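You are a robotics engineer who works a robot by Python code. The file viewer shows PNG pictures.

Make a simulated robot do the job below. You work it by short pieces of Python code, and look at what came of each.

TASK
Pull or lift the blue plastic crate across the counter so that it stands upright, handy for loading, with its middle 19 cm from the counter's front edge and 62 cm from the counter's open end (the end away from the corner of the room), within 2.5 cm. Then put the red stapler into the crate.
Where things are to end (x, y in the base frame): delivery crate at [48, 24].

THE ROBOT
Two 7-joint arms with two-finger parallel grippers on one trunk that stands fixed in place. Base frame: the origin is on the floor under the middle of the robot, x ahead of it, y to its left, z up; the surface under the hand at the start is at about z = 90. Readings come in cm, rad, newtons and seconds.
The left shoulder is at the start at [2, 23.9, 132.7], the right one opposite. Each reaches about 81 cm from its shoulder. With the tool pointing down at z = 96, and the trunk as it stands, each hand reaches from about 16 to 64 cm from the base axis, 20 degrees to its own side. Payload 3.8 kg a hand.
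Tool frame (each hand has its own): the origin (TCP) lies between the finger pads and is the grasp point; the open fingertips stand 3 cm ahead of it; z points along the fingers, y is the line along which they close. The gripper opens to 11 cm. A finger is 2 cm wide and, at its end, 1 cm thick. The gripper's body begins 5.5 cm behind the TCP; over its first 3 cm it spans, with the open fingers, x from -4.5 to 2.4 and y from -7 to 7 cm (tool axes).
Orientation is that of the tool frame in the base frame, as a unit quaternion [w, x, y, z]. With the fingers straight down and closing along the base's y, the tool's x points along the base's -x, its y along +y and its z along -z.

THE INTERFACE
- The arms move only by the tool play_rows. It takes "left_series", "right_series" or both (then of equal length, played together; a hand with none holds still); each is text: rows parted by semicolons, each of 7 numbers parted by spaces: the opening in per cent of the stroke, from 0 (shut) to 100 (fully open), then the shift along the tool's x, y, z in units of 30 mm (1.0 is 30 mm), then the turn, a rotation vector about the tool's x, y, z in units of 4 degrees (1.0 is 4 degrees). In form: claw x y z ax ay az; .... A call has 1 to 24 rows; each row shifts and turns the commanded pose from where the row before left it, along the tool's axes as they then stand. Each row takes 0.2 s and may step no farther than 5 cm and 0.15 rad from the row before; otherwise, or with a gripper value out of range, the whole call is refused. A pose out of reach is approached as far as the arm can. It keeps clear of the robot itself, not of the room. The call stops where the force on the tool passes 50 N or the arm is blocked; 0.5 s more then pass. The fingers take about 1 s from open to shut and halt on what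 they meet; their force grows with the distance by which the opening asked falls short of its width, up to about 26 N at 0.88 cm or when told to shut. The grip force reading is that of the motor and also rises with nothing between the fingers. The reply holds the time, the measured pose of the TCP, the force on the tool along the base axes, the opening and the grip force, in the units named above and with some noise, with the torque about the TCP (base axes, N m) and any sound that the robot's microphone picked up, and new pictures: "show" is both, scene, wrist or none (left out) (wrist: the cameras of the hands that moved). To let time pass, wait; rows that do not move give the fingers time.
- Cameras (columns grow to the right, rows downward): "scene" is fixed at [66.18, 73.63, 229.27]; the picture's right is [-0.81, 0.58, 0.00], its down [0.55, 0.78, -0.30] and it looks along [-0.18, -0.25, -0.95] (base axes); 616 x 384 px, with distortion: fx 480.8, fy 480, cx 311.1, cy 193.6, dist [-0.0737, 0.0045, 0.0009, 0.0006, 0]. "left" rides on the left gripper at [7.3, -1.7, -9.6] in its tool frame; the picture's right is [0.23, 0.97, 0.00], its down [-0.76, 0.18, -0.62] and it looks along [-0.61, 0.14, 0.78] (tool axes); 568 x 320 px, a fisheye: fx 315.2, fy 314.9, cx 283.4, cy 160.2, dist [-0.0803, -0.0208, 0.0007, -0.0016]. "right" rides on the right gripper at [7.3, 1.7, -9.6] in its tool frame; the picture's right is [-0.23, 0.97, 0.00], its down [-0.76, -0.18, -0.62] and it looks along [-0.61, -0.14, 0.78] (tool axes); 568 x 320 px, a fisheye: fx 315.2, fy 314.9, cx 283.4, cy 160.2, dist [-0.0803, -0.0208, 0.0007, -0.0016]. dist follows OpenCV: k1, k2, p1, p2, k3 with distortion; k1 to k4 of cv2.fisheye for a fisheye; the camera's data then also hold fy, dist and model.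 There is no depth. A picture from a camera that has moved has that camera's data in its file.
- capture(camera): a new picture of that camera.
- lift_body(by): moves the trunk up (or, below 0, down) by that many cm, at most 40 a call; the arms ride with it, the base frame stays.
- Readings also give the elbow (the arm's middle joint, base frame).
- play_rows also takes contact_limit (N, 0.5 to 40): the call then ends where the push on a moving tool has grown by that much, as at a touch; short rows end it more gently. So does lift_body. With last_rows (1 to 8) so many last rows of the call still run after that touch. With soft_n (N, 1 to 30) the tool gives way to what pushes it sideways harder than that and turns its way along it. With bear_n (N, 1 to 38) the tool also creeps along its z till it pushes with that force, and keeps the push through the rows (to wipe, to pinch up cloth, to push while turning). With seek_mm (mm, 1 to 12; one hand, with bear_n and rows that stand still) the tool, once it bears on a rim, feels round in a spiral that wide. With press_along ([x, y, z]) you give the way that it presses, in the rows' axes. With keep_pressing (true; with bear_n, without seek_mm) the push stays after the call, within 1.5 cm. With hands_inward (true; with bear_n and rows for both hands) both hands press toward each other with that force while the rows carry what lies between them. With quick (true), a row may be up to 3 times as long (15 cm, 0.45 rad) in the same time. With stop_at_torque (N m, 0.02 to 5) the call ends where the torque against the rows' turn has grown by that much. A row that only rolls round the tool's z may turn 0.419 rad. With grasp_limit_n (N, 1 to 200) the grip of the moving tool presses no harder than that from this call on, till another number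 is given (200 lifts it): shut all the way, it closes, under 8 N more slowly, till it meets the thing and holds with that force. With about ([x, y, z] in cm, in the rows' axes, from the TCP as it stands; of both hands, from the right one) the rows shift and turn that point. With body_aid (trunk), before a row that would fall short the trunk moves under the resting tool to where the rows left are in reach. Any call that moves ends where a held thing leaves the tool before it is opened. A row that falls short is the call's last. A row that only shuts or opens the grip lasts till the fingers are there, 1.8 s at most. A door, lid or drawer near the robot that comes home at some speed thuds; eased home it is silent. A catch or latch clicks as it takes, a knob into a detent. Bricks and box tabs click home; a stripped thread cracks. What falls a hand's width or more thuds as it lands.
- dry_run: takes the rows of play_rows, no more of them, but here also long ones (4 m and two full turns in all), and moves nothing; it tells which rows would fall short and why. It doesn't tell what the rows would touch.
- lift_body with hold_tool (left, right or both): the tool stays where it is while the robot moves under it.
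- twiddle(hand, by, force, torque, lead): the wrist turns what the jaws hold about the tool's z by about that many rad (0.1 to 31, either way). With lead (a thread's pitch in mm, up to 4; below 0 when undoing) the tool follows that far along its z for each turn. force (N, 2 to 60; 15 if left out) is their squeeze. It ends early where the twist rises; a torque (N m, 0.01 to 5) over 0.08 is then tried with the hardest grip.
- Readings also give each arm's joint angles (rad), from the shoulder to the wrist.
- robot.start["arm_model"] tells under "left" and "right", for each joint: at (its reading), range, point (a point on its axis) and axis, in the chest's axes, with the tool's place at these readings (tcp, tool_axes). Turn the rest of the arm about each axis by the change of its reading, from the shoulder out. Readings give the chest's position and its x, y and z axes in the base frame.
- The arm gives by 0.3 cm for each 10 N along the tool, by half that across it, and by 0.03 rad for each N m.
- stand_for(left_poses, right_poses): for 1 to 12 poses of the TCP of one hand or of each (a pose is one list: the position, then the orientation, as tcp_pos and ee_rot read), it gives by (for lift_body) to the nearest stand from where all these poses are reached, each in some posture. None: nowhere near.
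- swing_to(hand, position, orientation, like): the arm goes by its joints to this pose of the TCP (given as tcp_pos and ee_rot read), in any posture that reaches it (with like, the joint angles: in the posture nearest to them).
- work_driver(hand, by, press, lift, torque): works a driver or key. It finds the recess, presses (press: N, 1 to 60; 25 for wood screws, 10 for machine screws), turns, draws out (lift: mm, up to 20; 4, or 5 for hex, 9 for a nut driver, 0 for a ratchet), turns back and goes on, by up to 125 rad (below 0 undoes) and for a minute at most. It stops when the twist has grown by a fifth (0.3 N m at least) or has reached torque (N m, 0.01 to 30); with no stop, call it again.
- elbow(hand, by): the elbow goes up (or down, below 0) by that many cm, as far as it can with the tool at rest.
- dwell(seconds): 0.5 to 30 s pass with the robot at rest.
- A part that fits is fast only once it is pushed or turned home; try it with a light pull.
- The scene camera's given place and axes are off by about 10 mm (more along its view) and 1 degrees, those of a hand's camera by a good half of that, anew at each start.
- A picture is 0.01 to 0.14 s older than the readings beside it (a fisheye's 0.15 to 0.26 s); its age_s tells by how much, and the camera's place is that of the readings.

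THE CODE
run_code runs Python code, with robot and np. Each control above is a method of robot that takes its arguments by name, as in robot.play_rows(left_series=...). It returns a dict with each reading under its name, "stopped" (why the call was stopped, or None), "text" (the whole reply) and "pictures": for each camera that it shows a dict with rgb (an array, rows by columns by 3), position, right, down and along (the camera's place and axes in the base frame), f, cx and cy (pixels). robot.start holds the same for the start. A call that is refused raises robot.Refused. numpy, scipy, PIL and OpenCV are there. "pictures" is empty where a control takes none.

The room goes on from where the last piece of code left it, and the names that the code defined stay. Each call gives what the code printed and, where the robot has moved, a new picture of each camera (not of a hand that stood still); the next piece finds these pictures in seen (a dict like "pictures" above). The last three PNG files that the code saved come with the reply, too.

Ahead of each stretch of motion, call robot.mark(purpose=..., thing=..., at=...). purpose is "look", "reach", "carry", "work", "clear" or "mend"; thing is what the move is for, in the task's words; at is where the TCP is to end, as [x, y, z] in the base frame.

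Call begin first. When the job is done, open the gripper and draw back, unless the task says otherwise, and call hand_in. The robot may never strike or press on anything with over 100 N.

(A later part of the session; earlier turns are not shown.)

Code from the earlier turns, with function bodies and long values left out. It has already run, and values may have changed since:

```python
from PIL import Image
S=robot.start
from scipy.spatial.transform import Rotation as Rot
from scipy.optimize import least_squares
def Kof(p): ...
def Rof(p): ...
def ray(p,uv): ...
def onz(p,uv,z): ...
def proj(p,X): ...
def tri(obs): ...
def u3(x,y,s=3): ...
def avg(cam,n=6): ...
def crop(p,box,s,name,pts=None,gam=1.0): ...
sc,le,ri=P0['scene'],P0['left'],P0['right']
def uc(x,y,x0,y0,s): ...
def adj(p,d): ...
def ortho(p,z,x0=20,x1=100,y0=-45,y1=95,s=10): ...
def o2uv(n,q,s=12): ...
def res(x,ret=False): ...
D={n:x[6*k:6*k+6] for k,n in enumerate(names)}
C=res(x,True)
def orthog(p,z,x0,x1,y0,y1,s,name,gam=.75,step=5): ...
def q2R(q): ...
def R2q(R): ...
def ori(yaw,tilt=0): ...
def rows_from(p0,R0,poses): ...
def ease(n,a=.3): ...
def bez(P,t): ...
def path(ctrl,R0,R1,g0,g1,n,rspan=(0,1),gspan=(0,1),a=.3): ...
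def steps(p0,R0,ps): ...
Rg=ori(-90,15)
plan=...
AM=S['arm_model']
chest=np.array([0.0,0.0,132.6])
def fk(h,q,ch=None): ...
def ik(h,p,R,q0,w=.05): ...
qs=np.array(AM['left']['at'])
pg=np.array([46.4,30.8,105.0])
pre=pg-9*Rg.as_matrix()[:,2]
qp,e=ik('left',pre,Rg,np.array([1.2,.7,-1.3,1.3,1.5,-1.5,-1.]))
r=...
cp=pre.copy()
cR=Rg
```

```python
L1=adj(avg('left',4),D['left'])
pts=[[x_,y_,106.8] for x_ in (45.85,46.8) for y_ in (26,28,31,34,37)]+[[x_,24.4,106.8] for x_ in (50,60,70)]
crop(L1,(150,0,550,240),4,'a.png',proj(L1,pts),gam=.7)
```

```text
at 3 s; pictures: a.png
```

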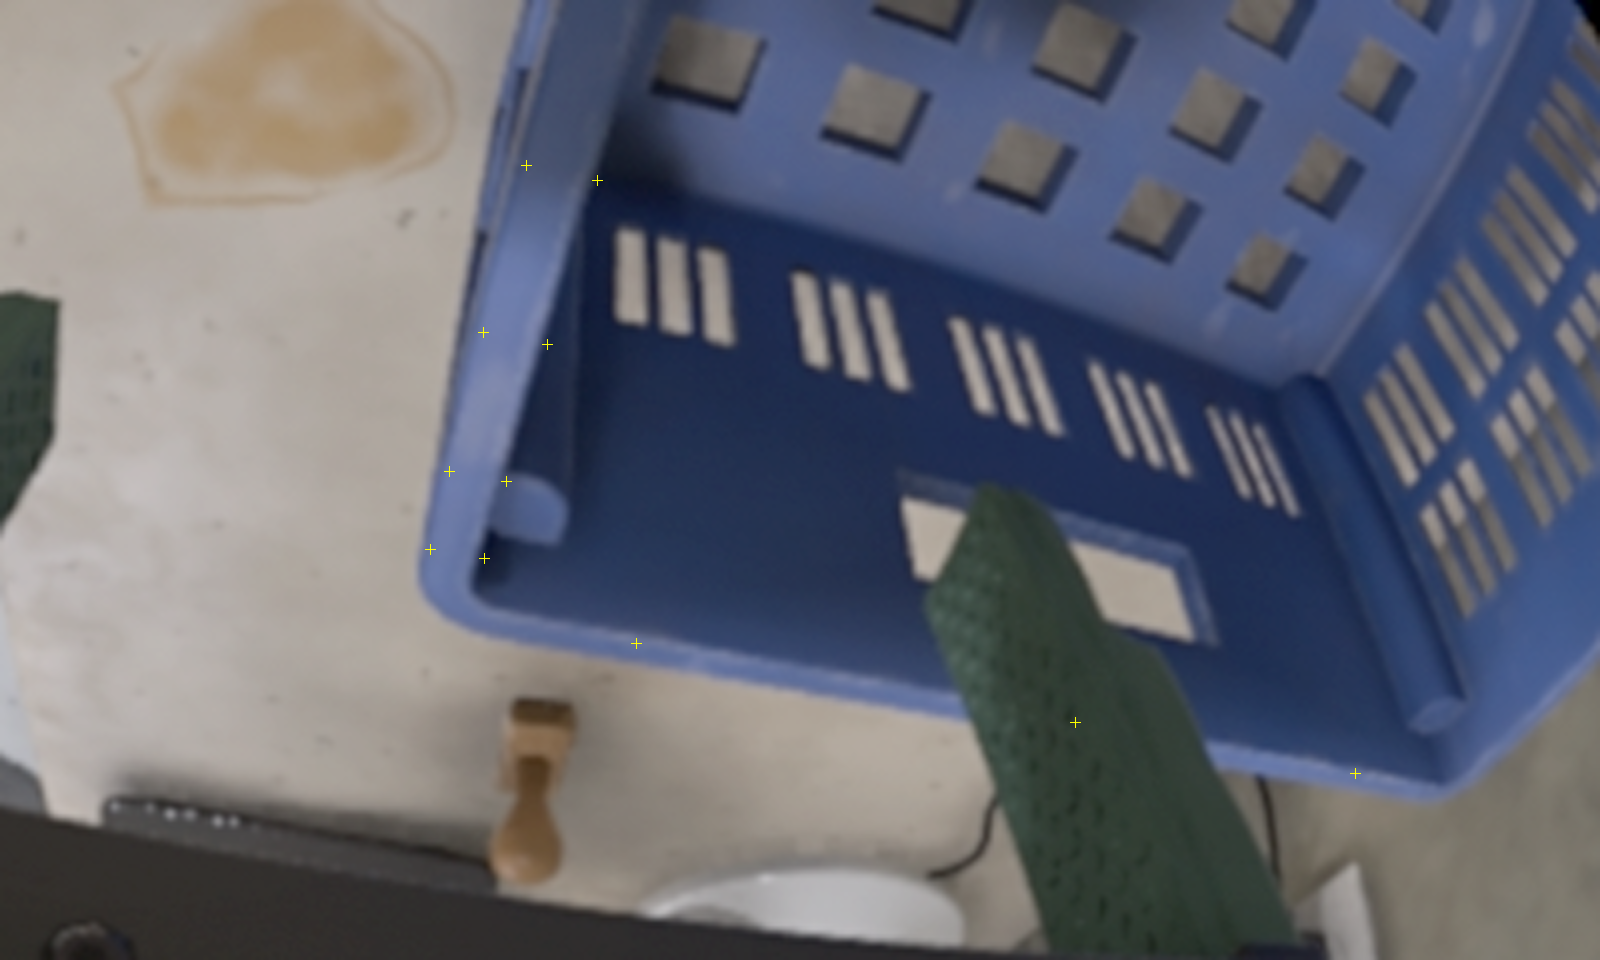

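```python
def play(ps,**kw):
    global cp,cR
    print('steps',steps(cp,cR,ps))
    r=robot.play_rows(left_series=rows_from(cp,cR,ps),**kw)
    if r['stopped'] is None: cp,cR=np.array(ps[-1][0],float),ps[-1][1]
    else: cp,cR=np.array(r['left_tcp_pos']),q2R(r['left_ee_rot'])
    print('\n'.join(l for l in r['text'].split('\n') if not l.startswith(('right_','chest axes'))));print('stopped',r['stopped'])
    return r
pg=np.array([46.2,30.8,105.0])
ps=path([cp,pg],cR,Rg,100,40,6)+[(pg,Rg,0)]
r=play(ps)
```

```text
steps (np.float64(2.011004617007469), 0.0)
t: 5.4
left_tcp_pos: [46.3, 30.76, 104.97]
left_ee_rot: [0.102, 0.702, 0.7, -0.083]
left_contact_force: [0.4, 0.0, -0.5]
left_ft_torque: [0.02, -1.12, 0.16]
left_grip_width: 1.03
left_gripper_force: 25.6
left_joint angles: [1.086, 1.021, -1.19, 1.658, 1.527, -1.386, -1.004]
left_elbow: [19.26, 49.78, 124.82]
left joints allow a turn about the tool's z of: [1.92, -4.014]
trunk travel left (down, up): [-42.3, 14.7]
chest position: [-0.06, 0.01, 132.6]
stopped None
at 5 s; pictures: scene, left
```

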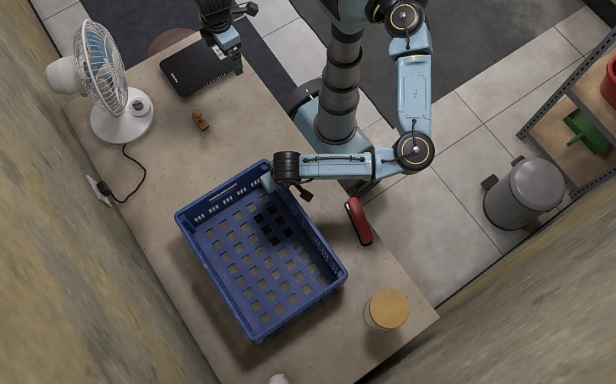

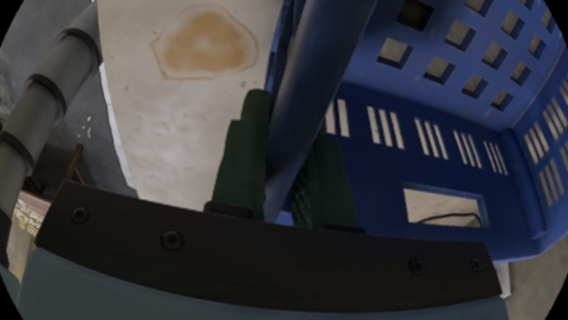

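```python
Rg2=Rot.from_euler('y',-2.5,degrees=True)*Rg
dl=np.array([-12.4,-19.8,0]); pend=pg+dl
print(robot.dry_run(left_series=rows_from(cp,cR,path([cp,pend],cR,Rg2,0,0,16,rspan=(0,.1))))['text'])
robot.mark(purpose='work',thing='blue plastic crate',at=[float(v) for v in pend])
r=play(path([cp,pg+.75*dl],cR,Rg2,0,0,13,rspan=(0,.1),a=.25))
```

```text
every row is in reach
steps (np.float64(1.7095746175940887), 0.023097148729845966)
t: 8.3
left_tcp_pos: [36.93, 16.03, 104.96]
left_ee_rot: [0.109, 0.701, 0.701, -0.077]
left_contact_force: [1.8, 1.9, -0.3]
left_ft_torque: [-0.05, -0.08, 0.21]
left_grip_width: 0.99
left_gripper_force: 26.1
left_joint angles: [1.047, 0.892, -1.265, 2.124, 1.3, -1.384, -0.403]
left_elbow: [21.87, 47.32, 122.15]
left joints allow a turn about the tool's z of: [2.618, -3.491]
trunk travel left (down, up): [-42.3, 14.7]
chest position: [-0.04, 0.02, 132.63]
stopped None
at 8 s; pictures: scene, left
```

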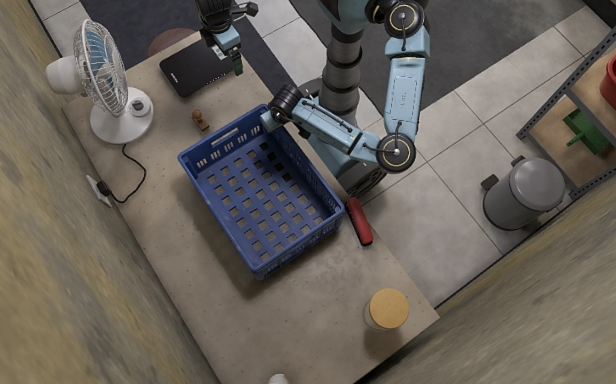

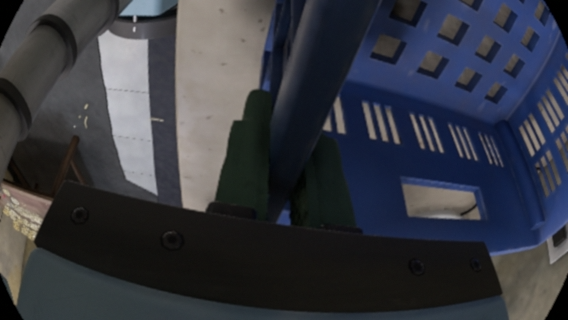

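```python
s1=adj(avg('scene',5),D['scene'])
orthog(s1,106.8,26,72,-10,62,20,'a.png')
orthog(s1,90,24,50,30,62,36,'b.png',step=2)
```

```text
at 8 s; pictures: a.png, b.png
```

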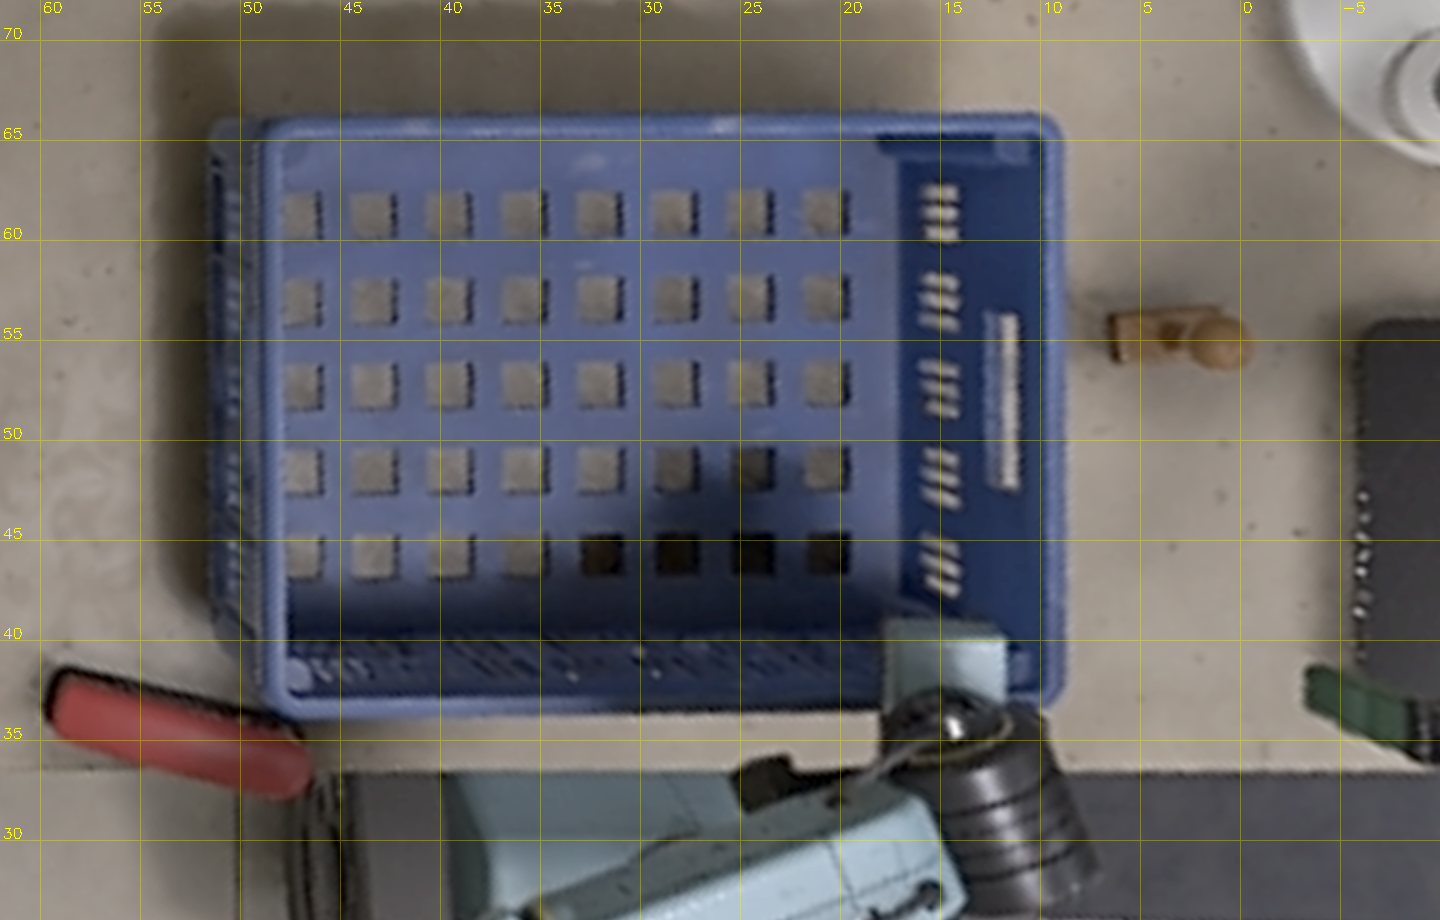

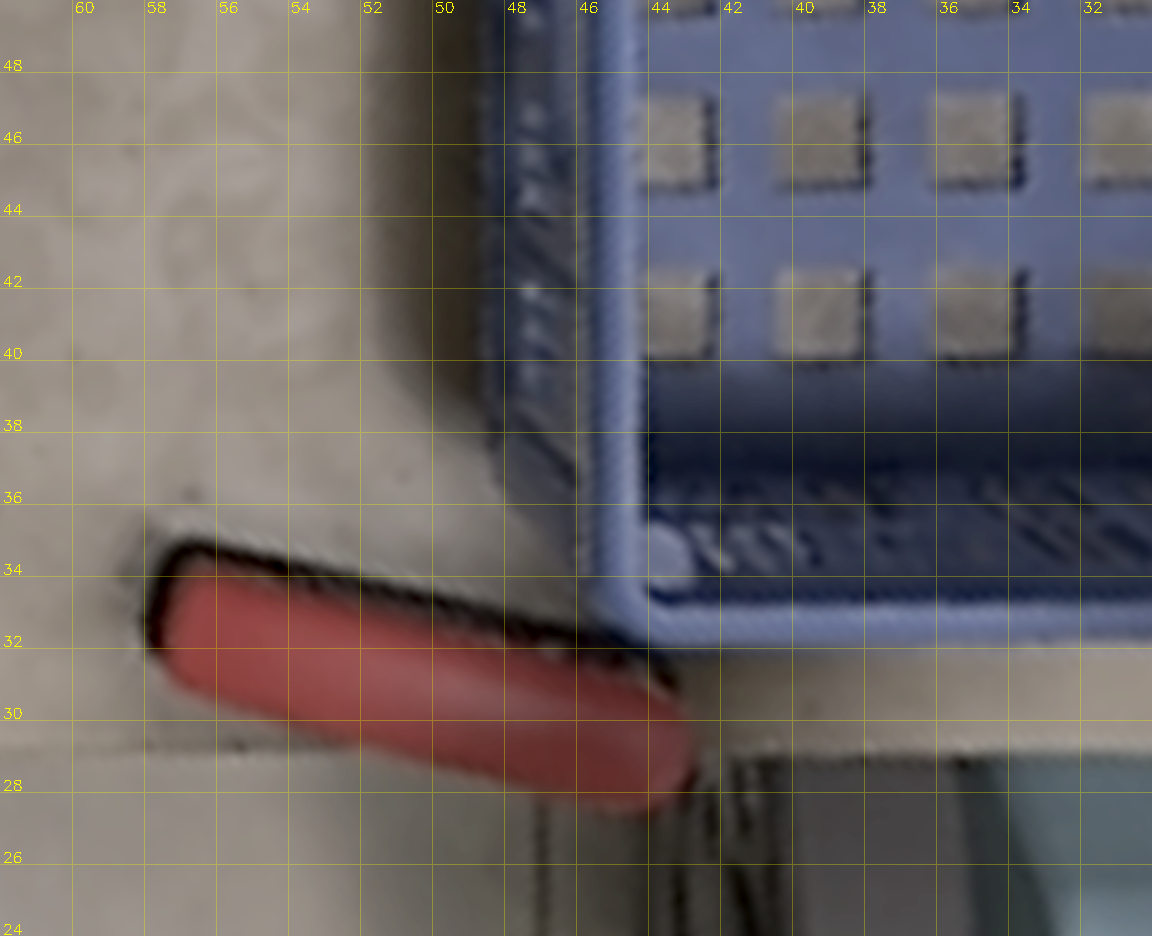

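```python
pend=cp+np.array([-3.1,-5.1,0])
r=play(path([cp,pend],cR,Rg2,0,0,6,a=.35))
s2=adj(avg('scene',5),D['scene'])
orthog(s2,106.8,26,72,-10,62,20,'a.png')
```

```text
steps (np.float64(1.413419661189131), 5.5511151231257815e-17)
t: 9.8
left_tcp_pos: [33.83, 10.93, 105.01]
left_ee_rot: [0.109, 0.701, 0.701, -0.077]
left_contact_force: [0.5, 2.4, 0.0]
left_ft_torque: [-0.13, -0.21, 0.19]
left_grip_width: 0.99
left_gripper_force: 25.9
left_joint angles: [1.038, 0.768, -1.299, 2.206, 1.211, -1.436, -0.208]
left_elbow: [23.89, 44.28, 120.36]
left joints allow a turn about the tool's z of: [2.793, -3.491]
trunk travel left (down, up): [-42.3, 14.7]
chest position: [-0.03, 0.03, 132.63]
stopped None
at 10 s; pictures: scene, left, a.png
```

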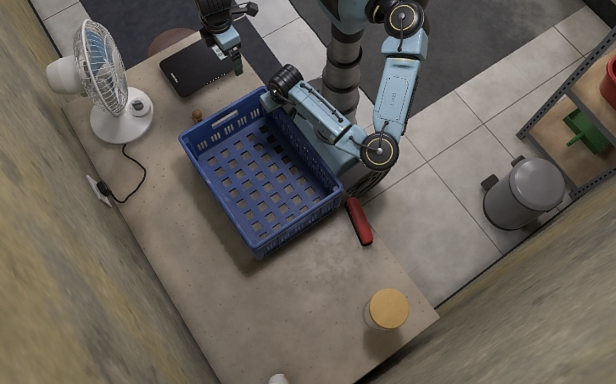

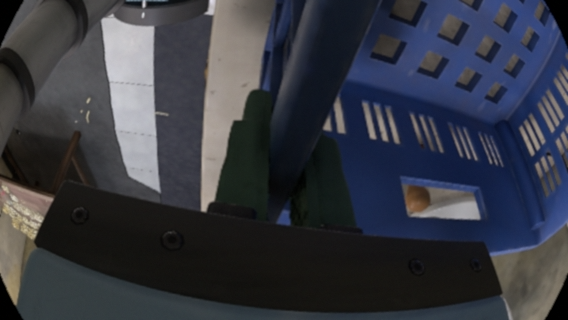

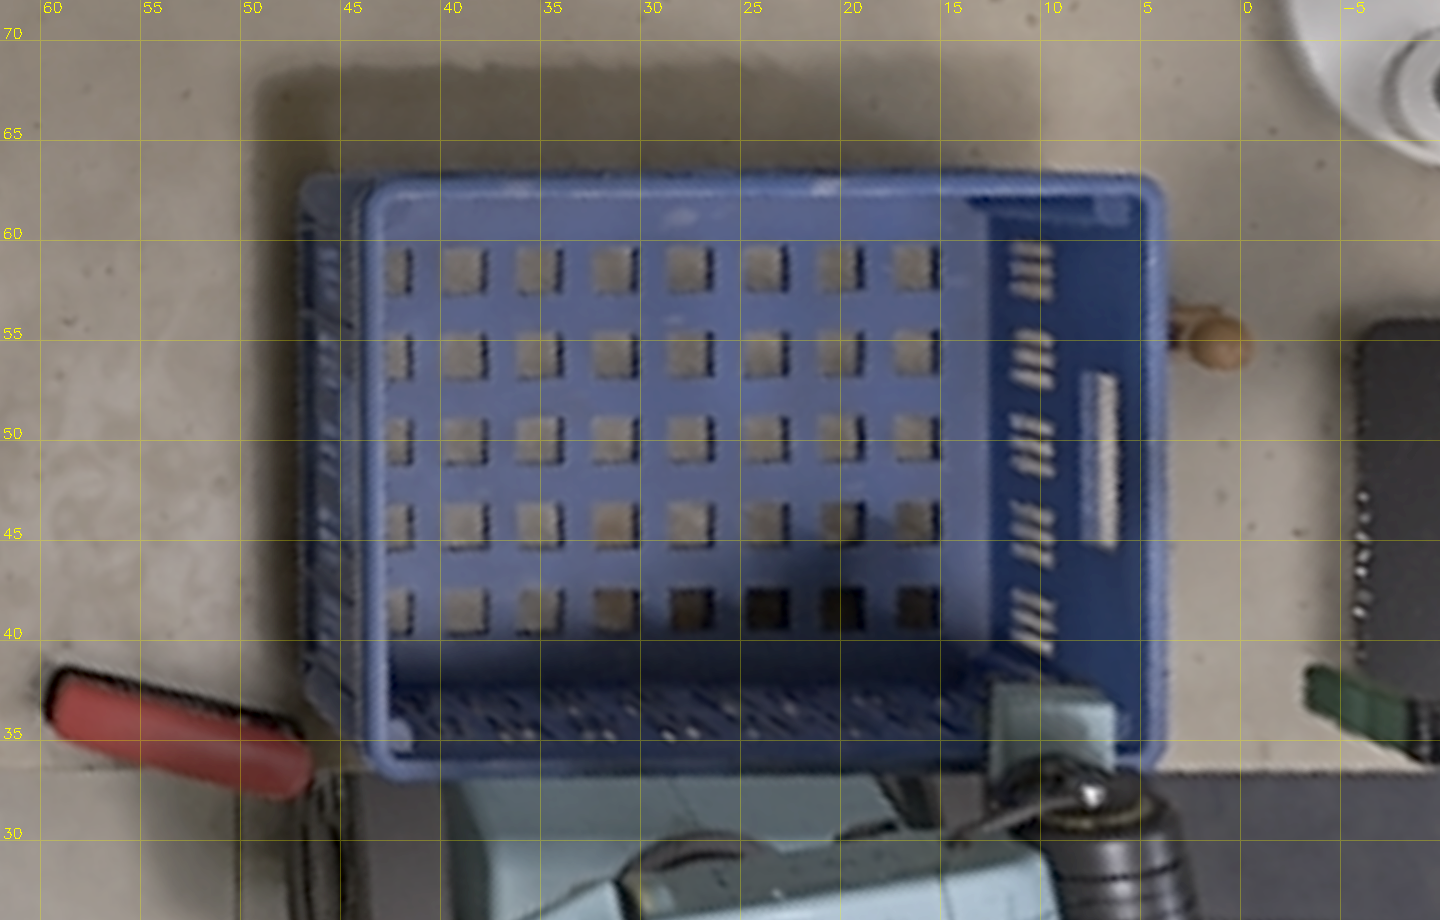

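```python
Rst=ori(-103,15); pst=np.array([31.9,51.5,93.8]); pre2=pst-9*Rst.as_matrix()[:,2]
up=cp+np.array([-.3,4.5,8])
psA=[(cp.copy(),Rg2,50)]+path([cp,cp+np.array([-.2,1.3,6]),up],Rg2,Rg2,50,55,5)
psB=path([up,up+np.array([0,8,3]),[33.2,48,115.5],[33.2,57,116],pre2],Rg2,Rst,55,75,15,rspan=(.1,.8),a=.25)
for p in psB: print(p[0])
print(steps(up,Rg2,psB))
t=robot.dry_run(left_series=rows_from(cp,cR,psA+psB+[(pst,Rst,75)]))['text'];print(t)
if 'every row' in t and steps(up,Rg2,psB)[0]<5:
    robot.mark(purpose='clear',thing='blue plastic crate',at=[float(v) for v in up])
    r=play(psA)
    if r['stopped'] is None:
        robot.mark(purpose='reach',thing='red stapler',at=[float(v) for v in pst])
        r=play(psB)
```

```text
[ 33.5   16.17 113.27]
[ 33.49  18.04 113.74]
[ 33.47  21.01 114.25]
[ 33.44  24.9  114.68]
[ 33.41  28.91 114.96]
[ 33.37  32.93 115.1 ]
[ 33.32  36.96 115.09]
[ 33.27  40.97 114.9 ]
[ 33.2   44.97 114.45]
[ 33.11  48.88 113.52]
[ 32.97  52.37 111.58]
[ 32.76  54.19 108.21]
[ 32.58  54.26 105.23]
[ 32.47  53.96 103.33]
[ 32.42  53.77 102.49]
(np.float64(4.022873531754574), 0.027908546025064693)
every row is in reach
steps (np.float64(2.522719374642649), 0.0)
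t: 12.0
left_tcp_pos: [33.42, 15.46, 113.04]
left_ee_rot: [0.109, 0.703, 0.698, -0.077]
left_contact_force: [0.4, -0.7, 0.0]
left_ft_torque: [-0.01, -0.02, -0.02]
left_grip_width: 6.09
left_gripper_force: 0.1
left_joint angles: [1.182, 0.918, -1.175, 2.3, 1.468, -1.518, -0.253]
left_elbow: [22.51, 47.92, 125.53]
left joints allow a turn about the tool's z of: [2.618, -3.316]
trunk travel left (down, up): [-42.3, 14.7]
chest position: [-0.05, -0.01, 132.65]
stopped None
steps (np.float64(4.022873531754574), 0.027908546025064693)
t: 15.5
left_tcp_pos: [32.45, 53.78, 102.52]
left_ee_rot: [0.082, 0.775, 0.618, -0.1]
left_contact_force: [-0.3, 0.1, 1.3]
left_ft_torque: [0.04, 0.0, -0.01]
left_grip_width: 8.12
left_gripper_force: 0.1
left_joint angles: [0.833, 1.541, -1.18, 1.555, 1.822, -1.288, -1.868]
left_elbow: [5.46, 56.19, 130.84]
left joints allow a turn about the tool's z of: [1.047, -4.712]
trunk travel left (down, up): [-42.3, 14.7]
chest position: [-0.05, -0.01, 132.65]
stopped None
at 15 s; pictures: scene, left
```

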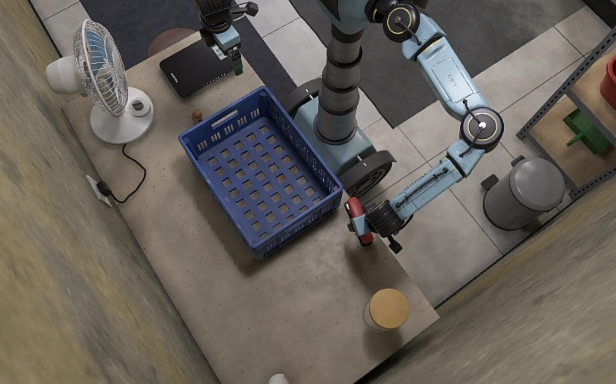

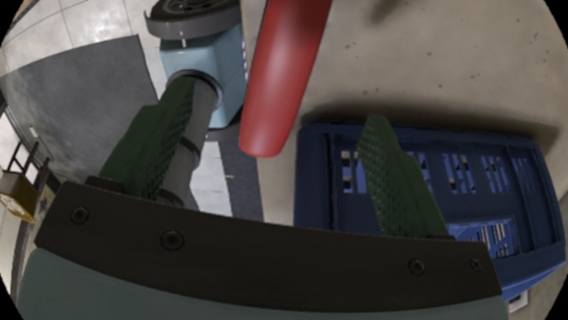

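```python
L2=adj(avg('left',4),D['left'])
ax=np.array([np.sin(np.radians(13)),np.cos(np.radians(13)),0]);nx=np.array([ax[1],-ax[0],0])
c0=np.array([31.75,50.8,0])
pts=[c0+ax*a+nx*b+[0,0,94.5] for a in (-7,-4,-1,2) for b in (-1.75,0,1.75)]+[[29.04,y_,89.9] for y_ in (30,35,40)]
crop(L2,(150,0,450,230),5,'a.png',proj(L2,pts),gam=.7)
orthog(L2,94.5,24,42,38,64,50,'b.png',step=2)
print(tri([(L2,(260,156)),(C['scene'],uc(1350,362,160,145,7))]))
```

```text
(array([29.9 , 44.16, 95.14]), [array([-3.7,  0.9]), array([-0.7,  0.6])])
at 15 s; pictures: a.png, b.png
```

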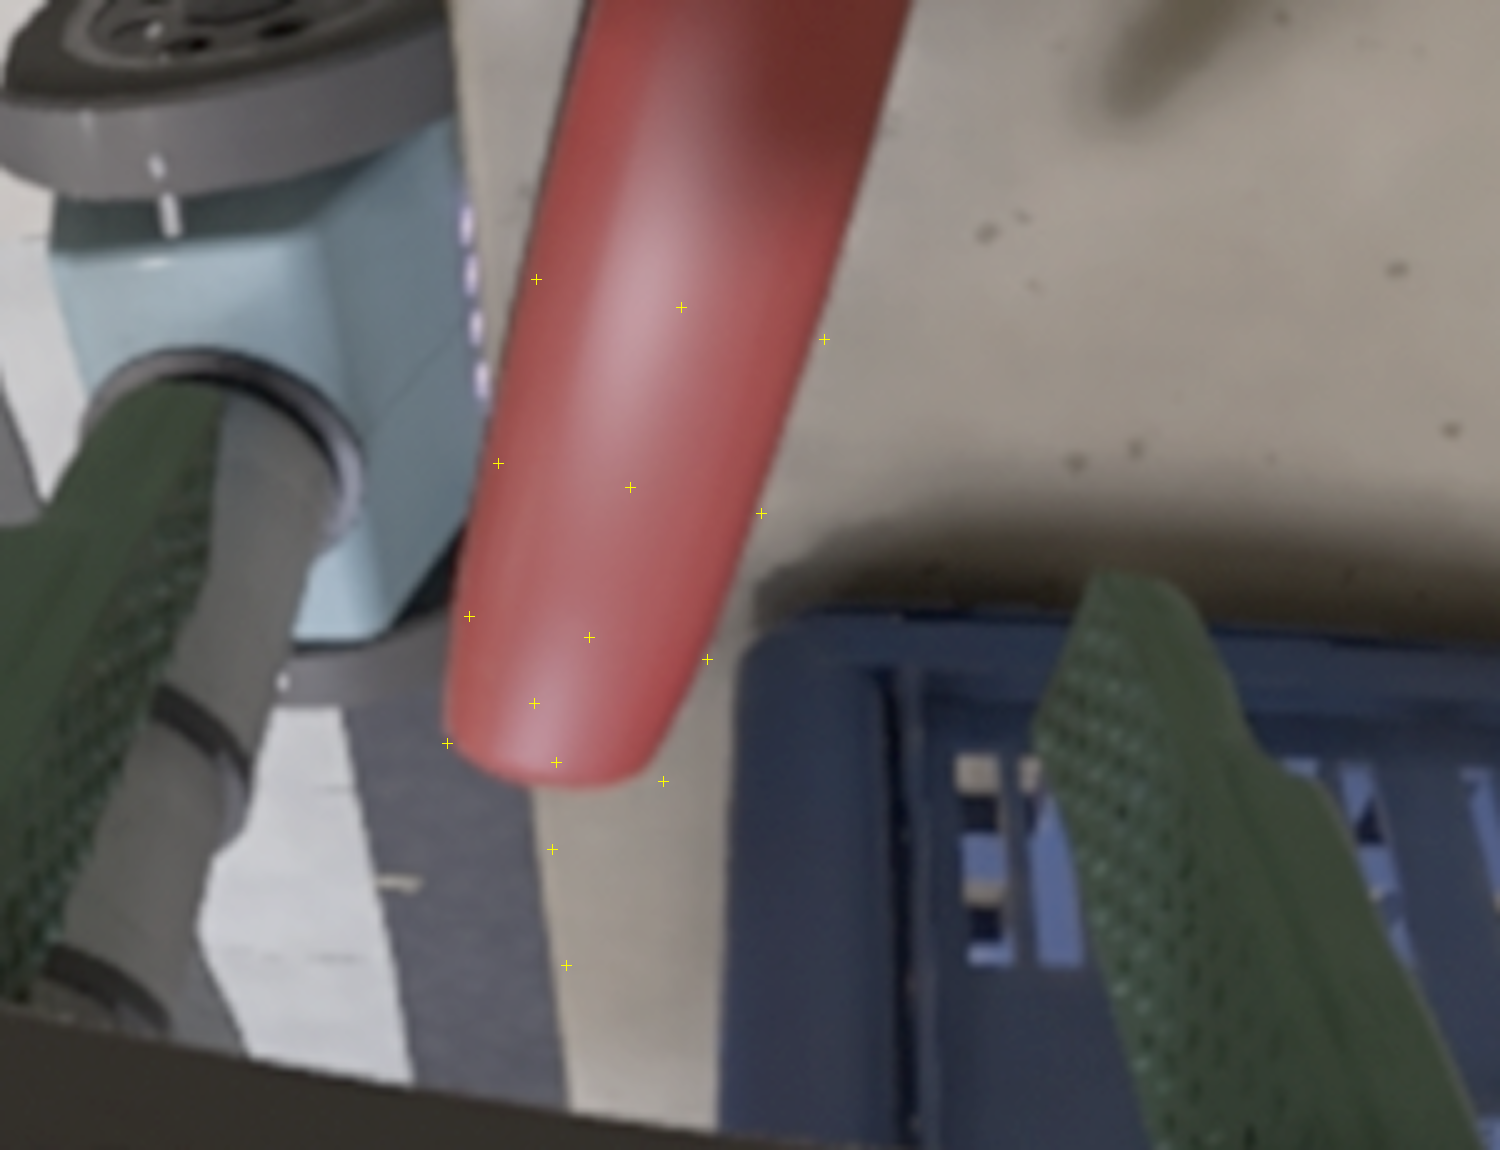

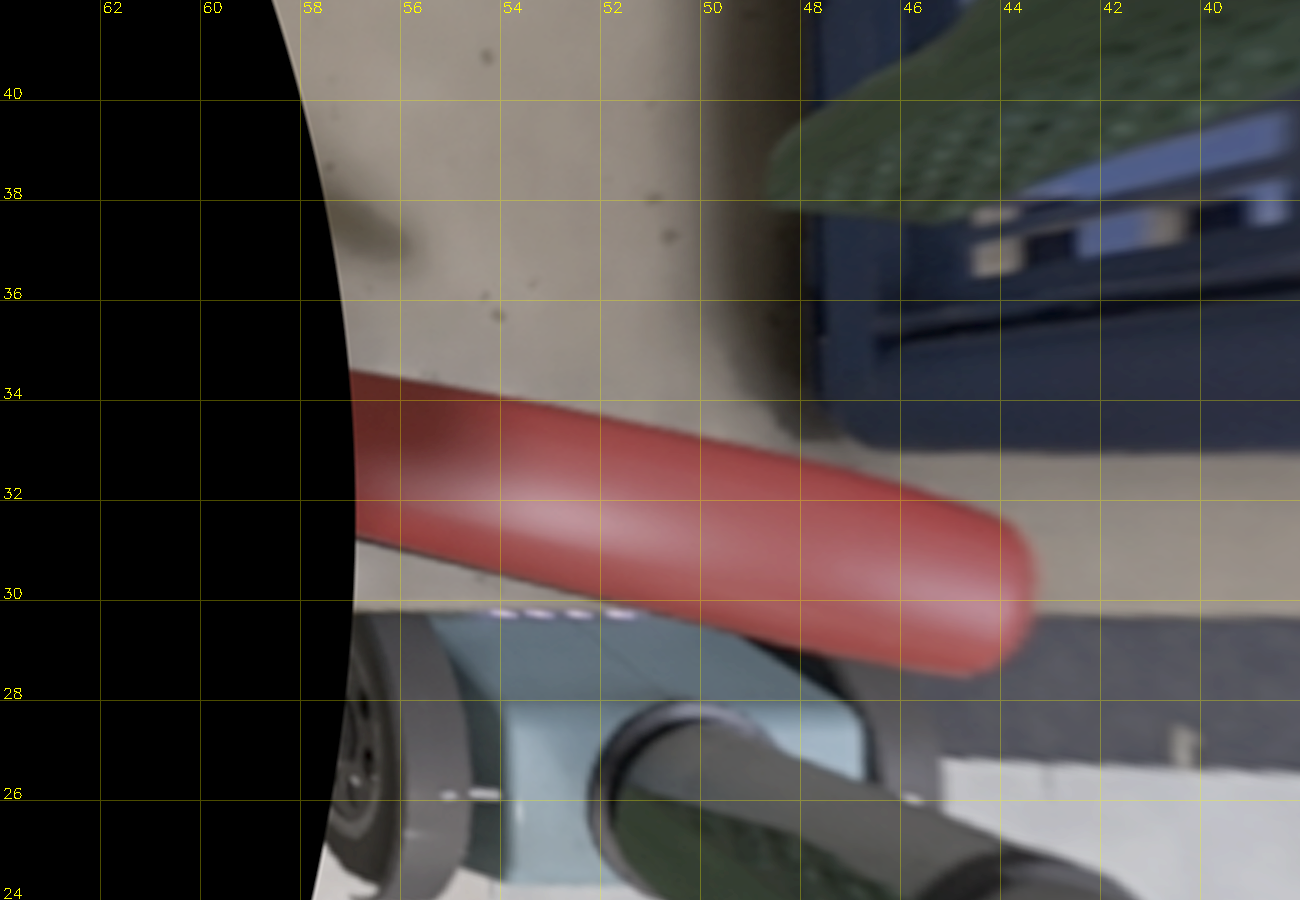

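```python
pst=np.array([31.72,51.4,93.8]);Rst=ori(-102.6,15)
r=play(path([cp,pst],cR,Rst,75,60,6)+[(pst,Rst,0)])
```

```text
steps (np.float64(2.0189912358810185), 0.0015595550539660608)
t: 17.8
left_tcp_pos: [31.69, 51.54, 93.94]
left_ee_rot: [0.083, 0.773, 0.621, -0.1]
left_contact_force: [-2.0, -0.3, 5.8]
left_ft_torque: [-0.01, 0.07, -0.04]
left_grip_width: 3.54
left_gripper_force: 25.9
left_joint angles: [0.707, 1.436, -1.251, 1.513, 1.782, -1.082, -1.855]
left_elbow: [7.38, 55.48, 127.68]
left joints allow a turn about the tool's z of: [1.047, -4.712]
trunk travel left (down, up): [-42.3, 14.7]
chest position: [-0.07, -0.1, 132.67]
stopped None
at 18 s; pictures: scene, left
```

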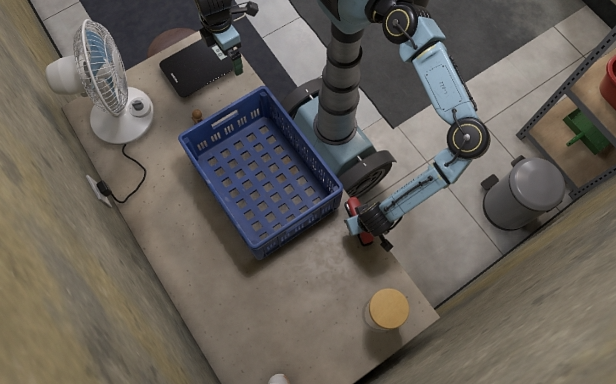

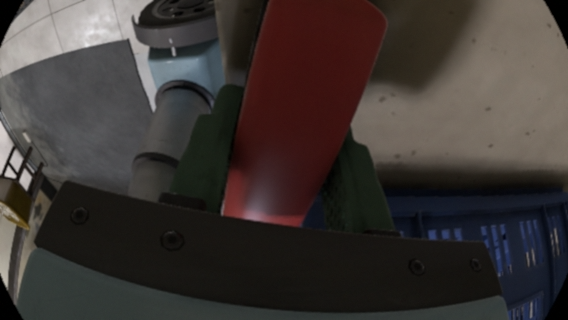

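```python
pin=np.array([48,24.5,96.6])
ctrl=[cp,[31.2,54.5,112],[30.5,56,125],[38,42,118],[49,22,122],[48,24.5,112],pin]
psC=path(ctrl,cR,Rst,0,0,22,a=.25)
def clr(p):
    pts=np.array([p+ax*a+nx*b+[0,0,z] for a in np.linspace(-8.3,6.8,16) for b in (-1.9,0,1.9) for z in (-4,2)])
    q=np.abs(pts[:,:2]-[48.15,23.75])-[13,18]; d=np.linalg.norm(np.maximum(q,0),axis=1)+np.minimum(q.max(1),0)-2
    dw=np.maximum(np.abs(d+.6)-.6,0); return np.hypot(dw,np.maximum(pts[:,2]-106.9,0)).min()
print(clr(cp))
for p in psC: print(p[0],round(clr(p[0]),1))
print(steps(cp,cR,psC))
print(robot.dry_run(left_series=rows_from(cp,cR,psC+[(pin-[0,0,2.2],Rst,0)]))['text'])
```

```text
1.6280060456239402
[31.7  51.51 94.47] 1.7
[31.66 51.74 95.85] 1.8
[31.6  52.08 97.95] 2.0
[ 31.54  52.47 100.76] 2.2
[ 31.54  52.82 104.3 ] 2.4
[ 31.7   52.86 108.26] 2.3
[ 32.22  52.2  112.11] 2.0
[ 33.34  50.38 115.41] 4.5
[ 35.    47.49 117.51] 6.6
[ 36.87  44.16 118.5 ] 7.6
[ 38.79  40.71 118.76] 7.9
[ 40.7   37.25 118.48] 7.6
[ 42.59  33.87 117.69] 7.0
[ 44.4   30.64 116.3 ] 7.3
[ 46.01  27.79 114.08] 8.3
[ 47.18  25.77 110.92] 9.1
[ 47.78  24.77 107.15] 9.7
[ 47.97  24.49 103.61] 9.9
[ 48.01  24.47 100.78] 9.9
[48.   24.49 98.67] 9.9
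[48.   24.5  97.27] 9.9
[48.  24.5 96.6] 9.9
(np.float64(3.9580706153064833), 0.0)
every row is in reach
at 18 s; pictures: scene
```

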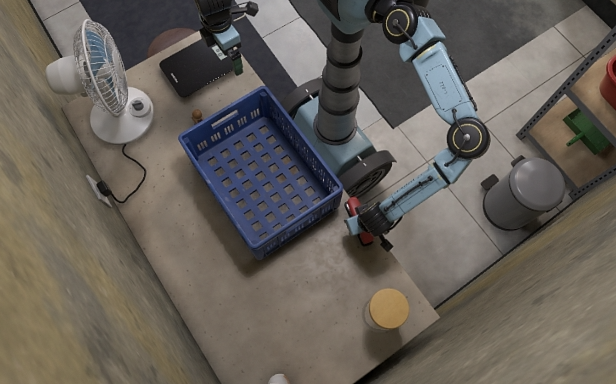

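```python
ctrl=[cp,[31,56,112],[30.3,57,124],[38,42,117],[49,22,120],[48,24.5,112],pin]
psC=path(ctrl,cR,Rst,0,0,22,a=.25)
print([round(clr(p[0]),1) for p in psC])
robot.mark(purpose='carry',thing='red stapler',at=[48,24.5,94.9])
r=play(psC)
```

```text
[np.float64(1.7), np.float64(1.9), np.float64(2.2), np.float64(2.6), np.float64(2.9), np.float64(2.9), np.float64(2.3), np.float64(4.0), np.float64(5.9), np.float64(6.7), np.float64(6.9), np.float64(6.6), np.float64(6.0), np.float64(6.4), np.float64(7.8), np.float64(9.0), np.float64(9.7), np.float64(9.9), np.float64(9.9), np.float64(9.9), np.float64(9.9), np.float64(9.9)]
steps (np.float64(3.9176150893264072), 0.0)
t: 22.7
left_tcp_pos: [48.07, 24.62, 96.4]
left_ee_rot: [0.083, 0.773, 0.621, -0.101]
left_contact_force: [0.0, -0.2, -2.0]
left_ft_torque: [0.03, 0.03, 0.01]
left_grip_width: 3.51
left_gripper_force: 25.5
left_joint angles: [0.977, 0.764, -1.201, 1.436, 1.412, -1.356, -1.215]
left_elbow: [23.55, 44.3, 119.66]
left joints allow a turn about the tool's z of: [1.745, -4.189]
trunk travel left (down, up): [-42.3, 14.7]
chest position: [-0.03, -0.06, 132.67]
stopped None
at 23 s; pictures: scene, left
```

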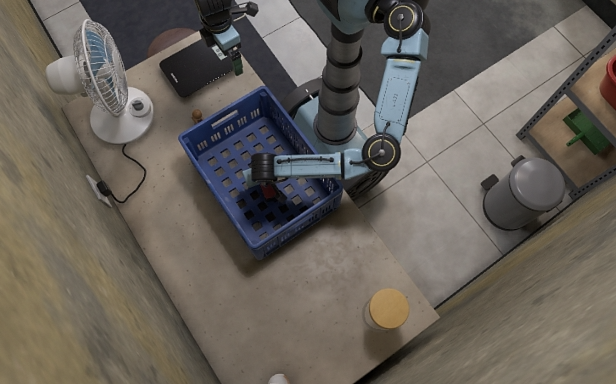

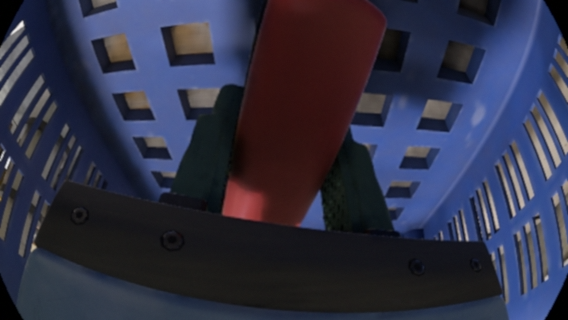

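```python
ps=[(cp-np.array([0,0,d]),Rst,0) for d in (.45,.85,1.15,1.4,1.6,1.8,2.0,2.2)]
r=play(ps,contact_limit=3)
```

```text
steps (np.float64(0.45000000000000284), 0.0)
t: 24.4
left_tcp_pos: [48.01, 24.53, 95.21]
left_ee_rot: [0.083, 0.773, 0.621, -0.101]
left_contact_force: [-0.6, 0.0, -3.0]
left_ft_torque: [-0.01, 0.01, 0.0]
left_grip_width: 3.51
left_gripper_force: 25.5
left_joint angles: [0.958, 0.75, -1.204, 1.41, 1.401, -1.335, -1.229]
left_elbow: [23.31, 43.75, 119.06]
left joints allow a turn about the tool's z of: [1.745, -4.189]
trunk travel left (down, up): [-42.3, 14.7]
chest position: [-0.04, -0.07, 132.67]
stopped in row 6 (left hand): the force on the tool changed by as much as was asked; the commanded pose now lies on the row's line, as far along as the tool got
stopped stopped in row 6 (left hand): the force on the tool changed by as much as was asked; the commanded pose now lies on the row's line, as far along as the tool got
at 24 s; pictures: scene, left
```

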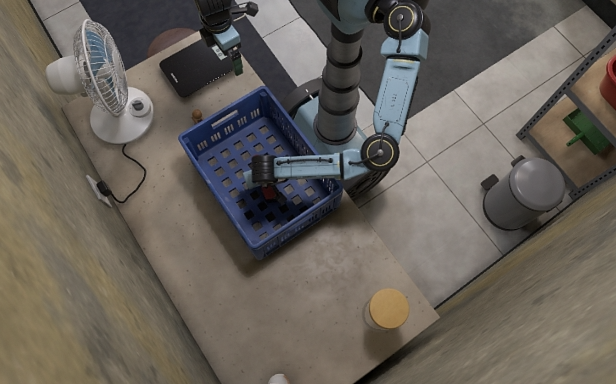

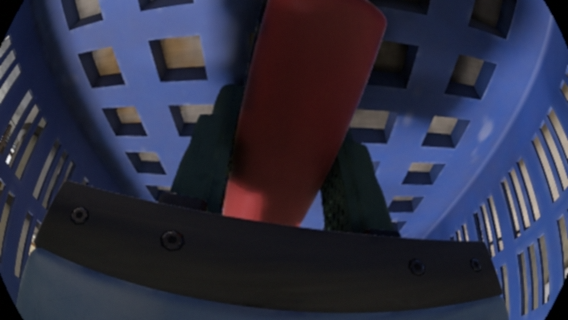

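```python
cR=Rst
r=play([(cp-np.array([0,0,.22]),Rst,0)])
if r['left_contact_force'][2]>-1.2:
    out=np.array([38,34,121.])
    psD=[(cp.copy(),Rst,65)]+path([cp,cp+np.array([0,1,12]),[48,26,119],out],Rst,Rst,65,100,12,gspan=(.1,.8))
    t=robot.dry_run(left_series=rows_from(cp,cR,psD))['text'];print(t)
    if 'every row' in t:
        robot.mark(purpose='clear',thing='red stapler',at=[float(v) for v in out])
        r=play(psD)
```

```text
steps (np.float64(0.21999999999999886), 0.0)
t: 24.8
left_tcp_pos: [48.0, 24.54, 95.18]
left_ee_rot: [0.083, 0.774, 0.62, -0.1]
left_contact_force: [1.5, -1.0, 2.3]
left_ft_torque: [0.12, 0.03, -0.05]
left_grip_width: 3.51
left_gripper_force: 25.7
left_joint angles: [0.956, 0.752, -1.204, 1.412, 1.4, -1.333, -1.229]
left_elbow: [23.11, 43.95, 119.14]
left joints allow a turn about the tool's z of: [1.745, -4.189]
trunk travel left (down, up): [-42.3, 14.7]
chest position: [-0.04, -0.1, 132.68]
stopped None
every row is in reach
steps (np.float64(3.6337086613649783), 0.0)
t: 28.7
left_tcp_pos: [37.91, 34.1, 120.94]
left_ee_rot: [0.083, 0.773, 0.62, -0.102]
left_contact_force: [-0.1, -0.5, 0.2]
left_ft_torque: [-0.03, -0.01, 0.01]
left_grip_width: 11.01
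left_gripper_force: 0.1
left_joint angles: [1.237, 1.237, -0.955, 1.918, 1.815, -1.772, -1.079]
left_elbow: [14.76, 53.27, 130.23]
left joints allow a turn about the tool's z of: [1.92, -4.014]
trunk travel left (down, up): [-42.3, 14.7]
chest position: [-0.04, 0.13, 132.63]
stopped None
at 29 s; pictures: scene, left
```

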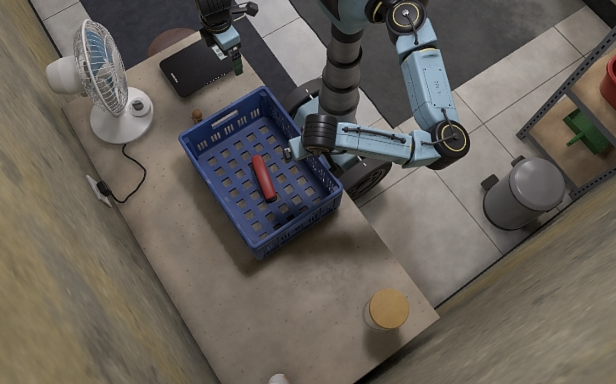

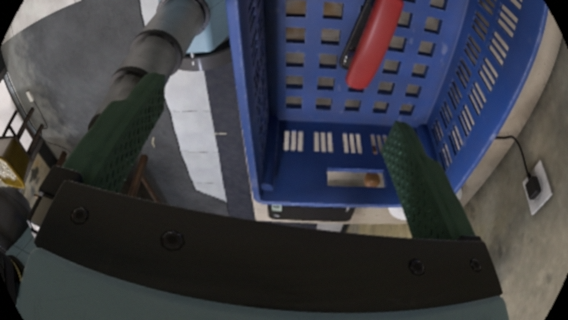

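```python
s3=adj(avg('scene',5),D['scene'])
orthog(s3,106.8,26,72,-10,62,20,'a.png')
df=np.abs(s3['rgb'].astype(int)-sc['rgb'].astype(int)).max(2)
Image.fromarray(np.clip(df*4,0,255).astype(np.uint8)).resize((1232,768)).save('b.png')
```

```text
at 29 s; pictures: a.png, b.png
```

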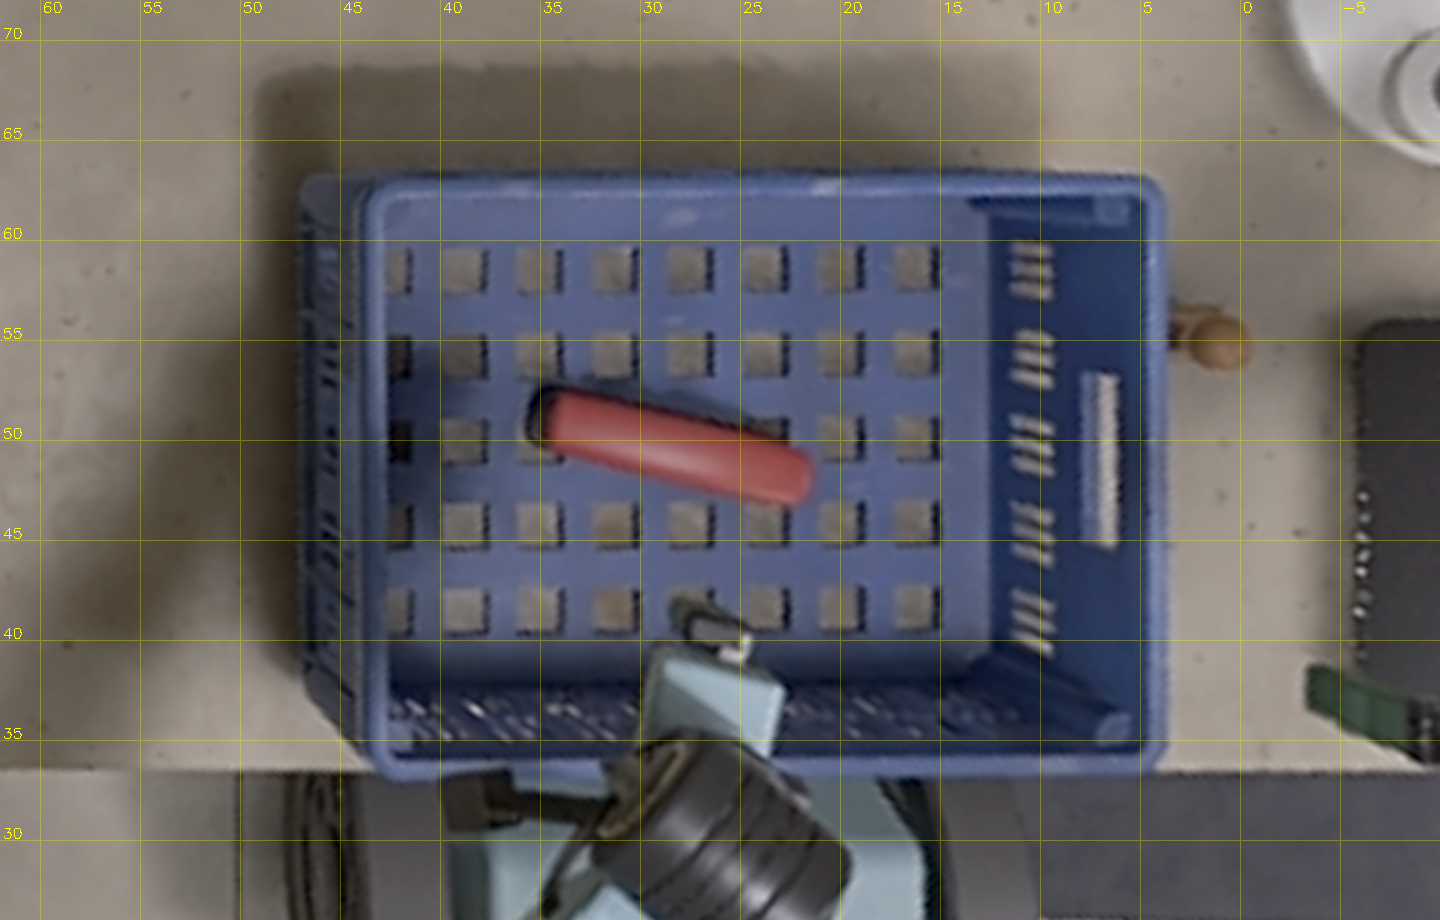

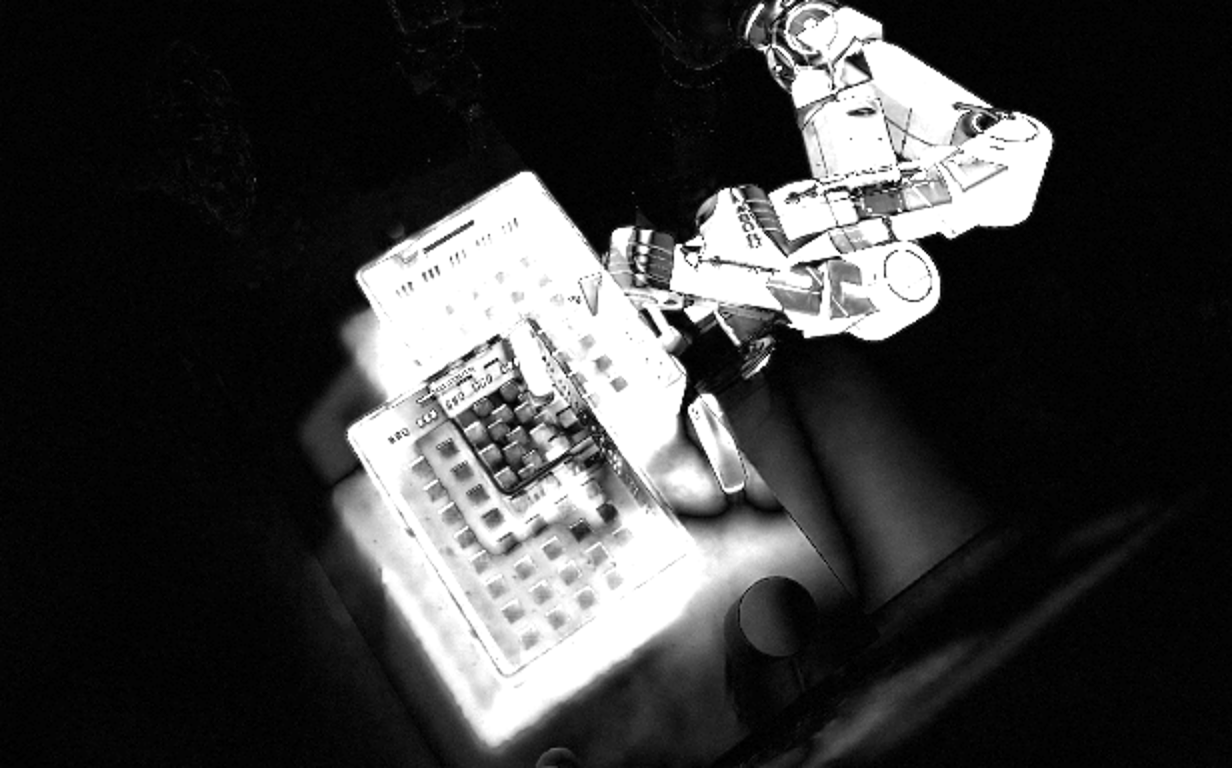

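Request:
hand_in()

```text
Handed in.
```

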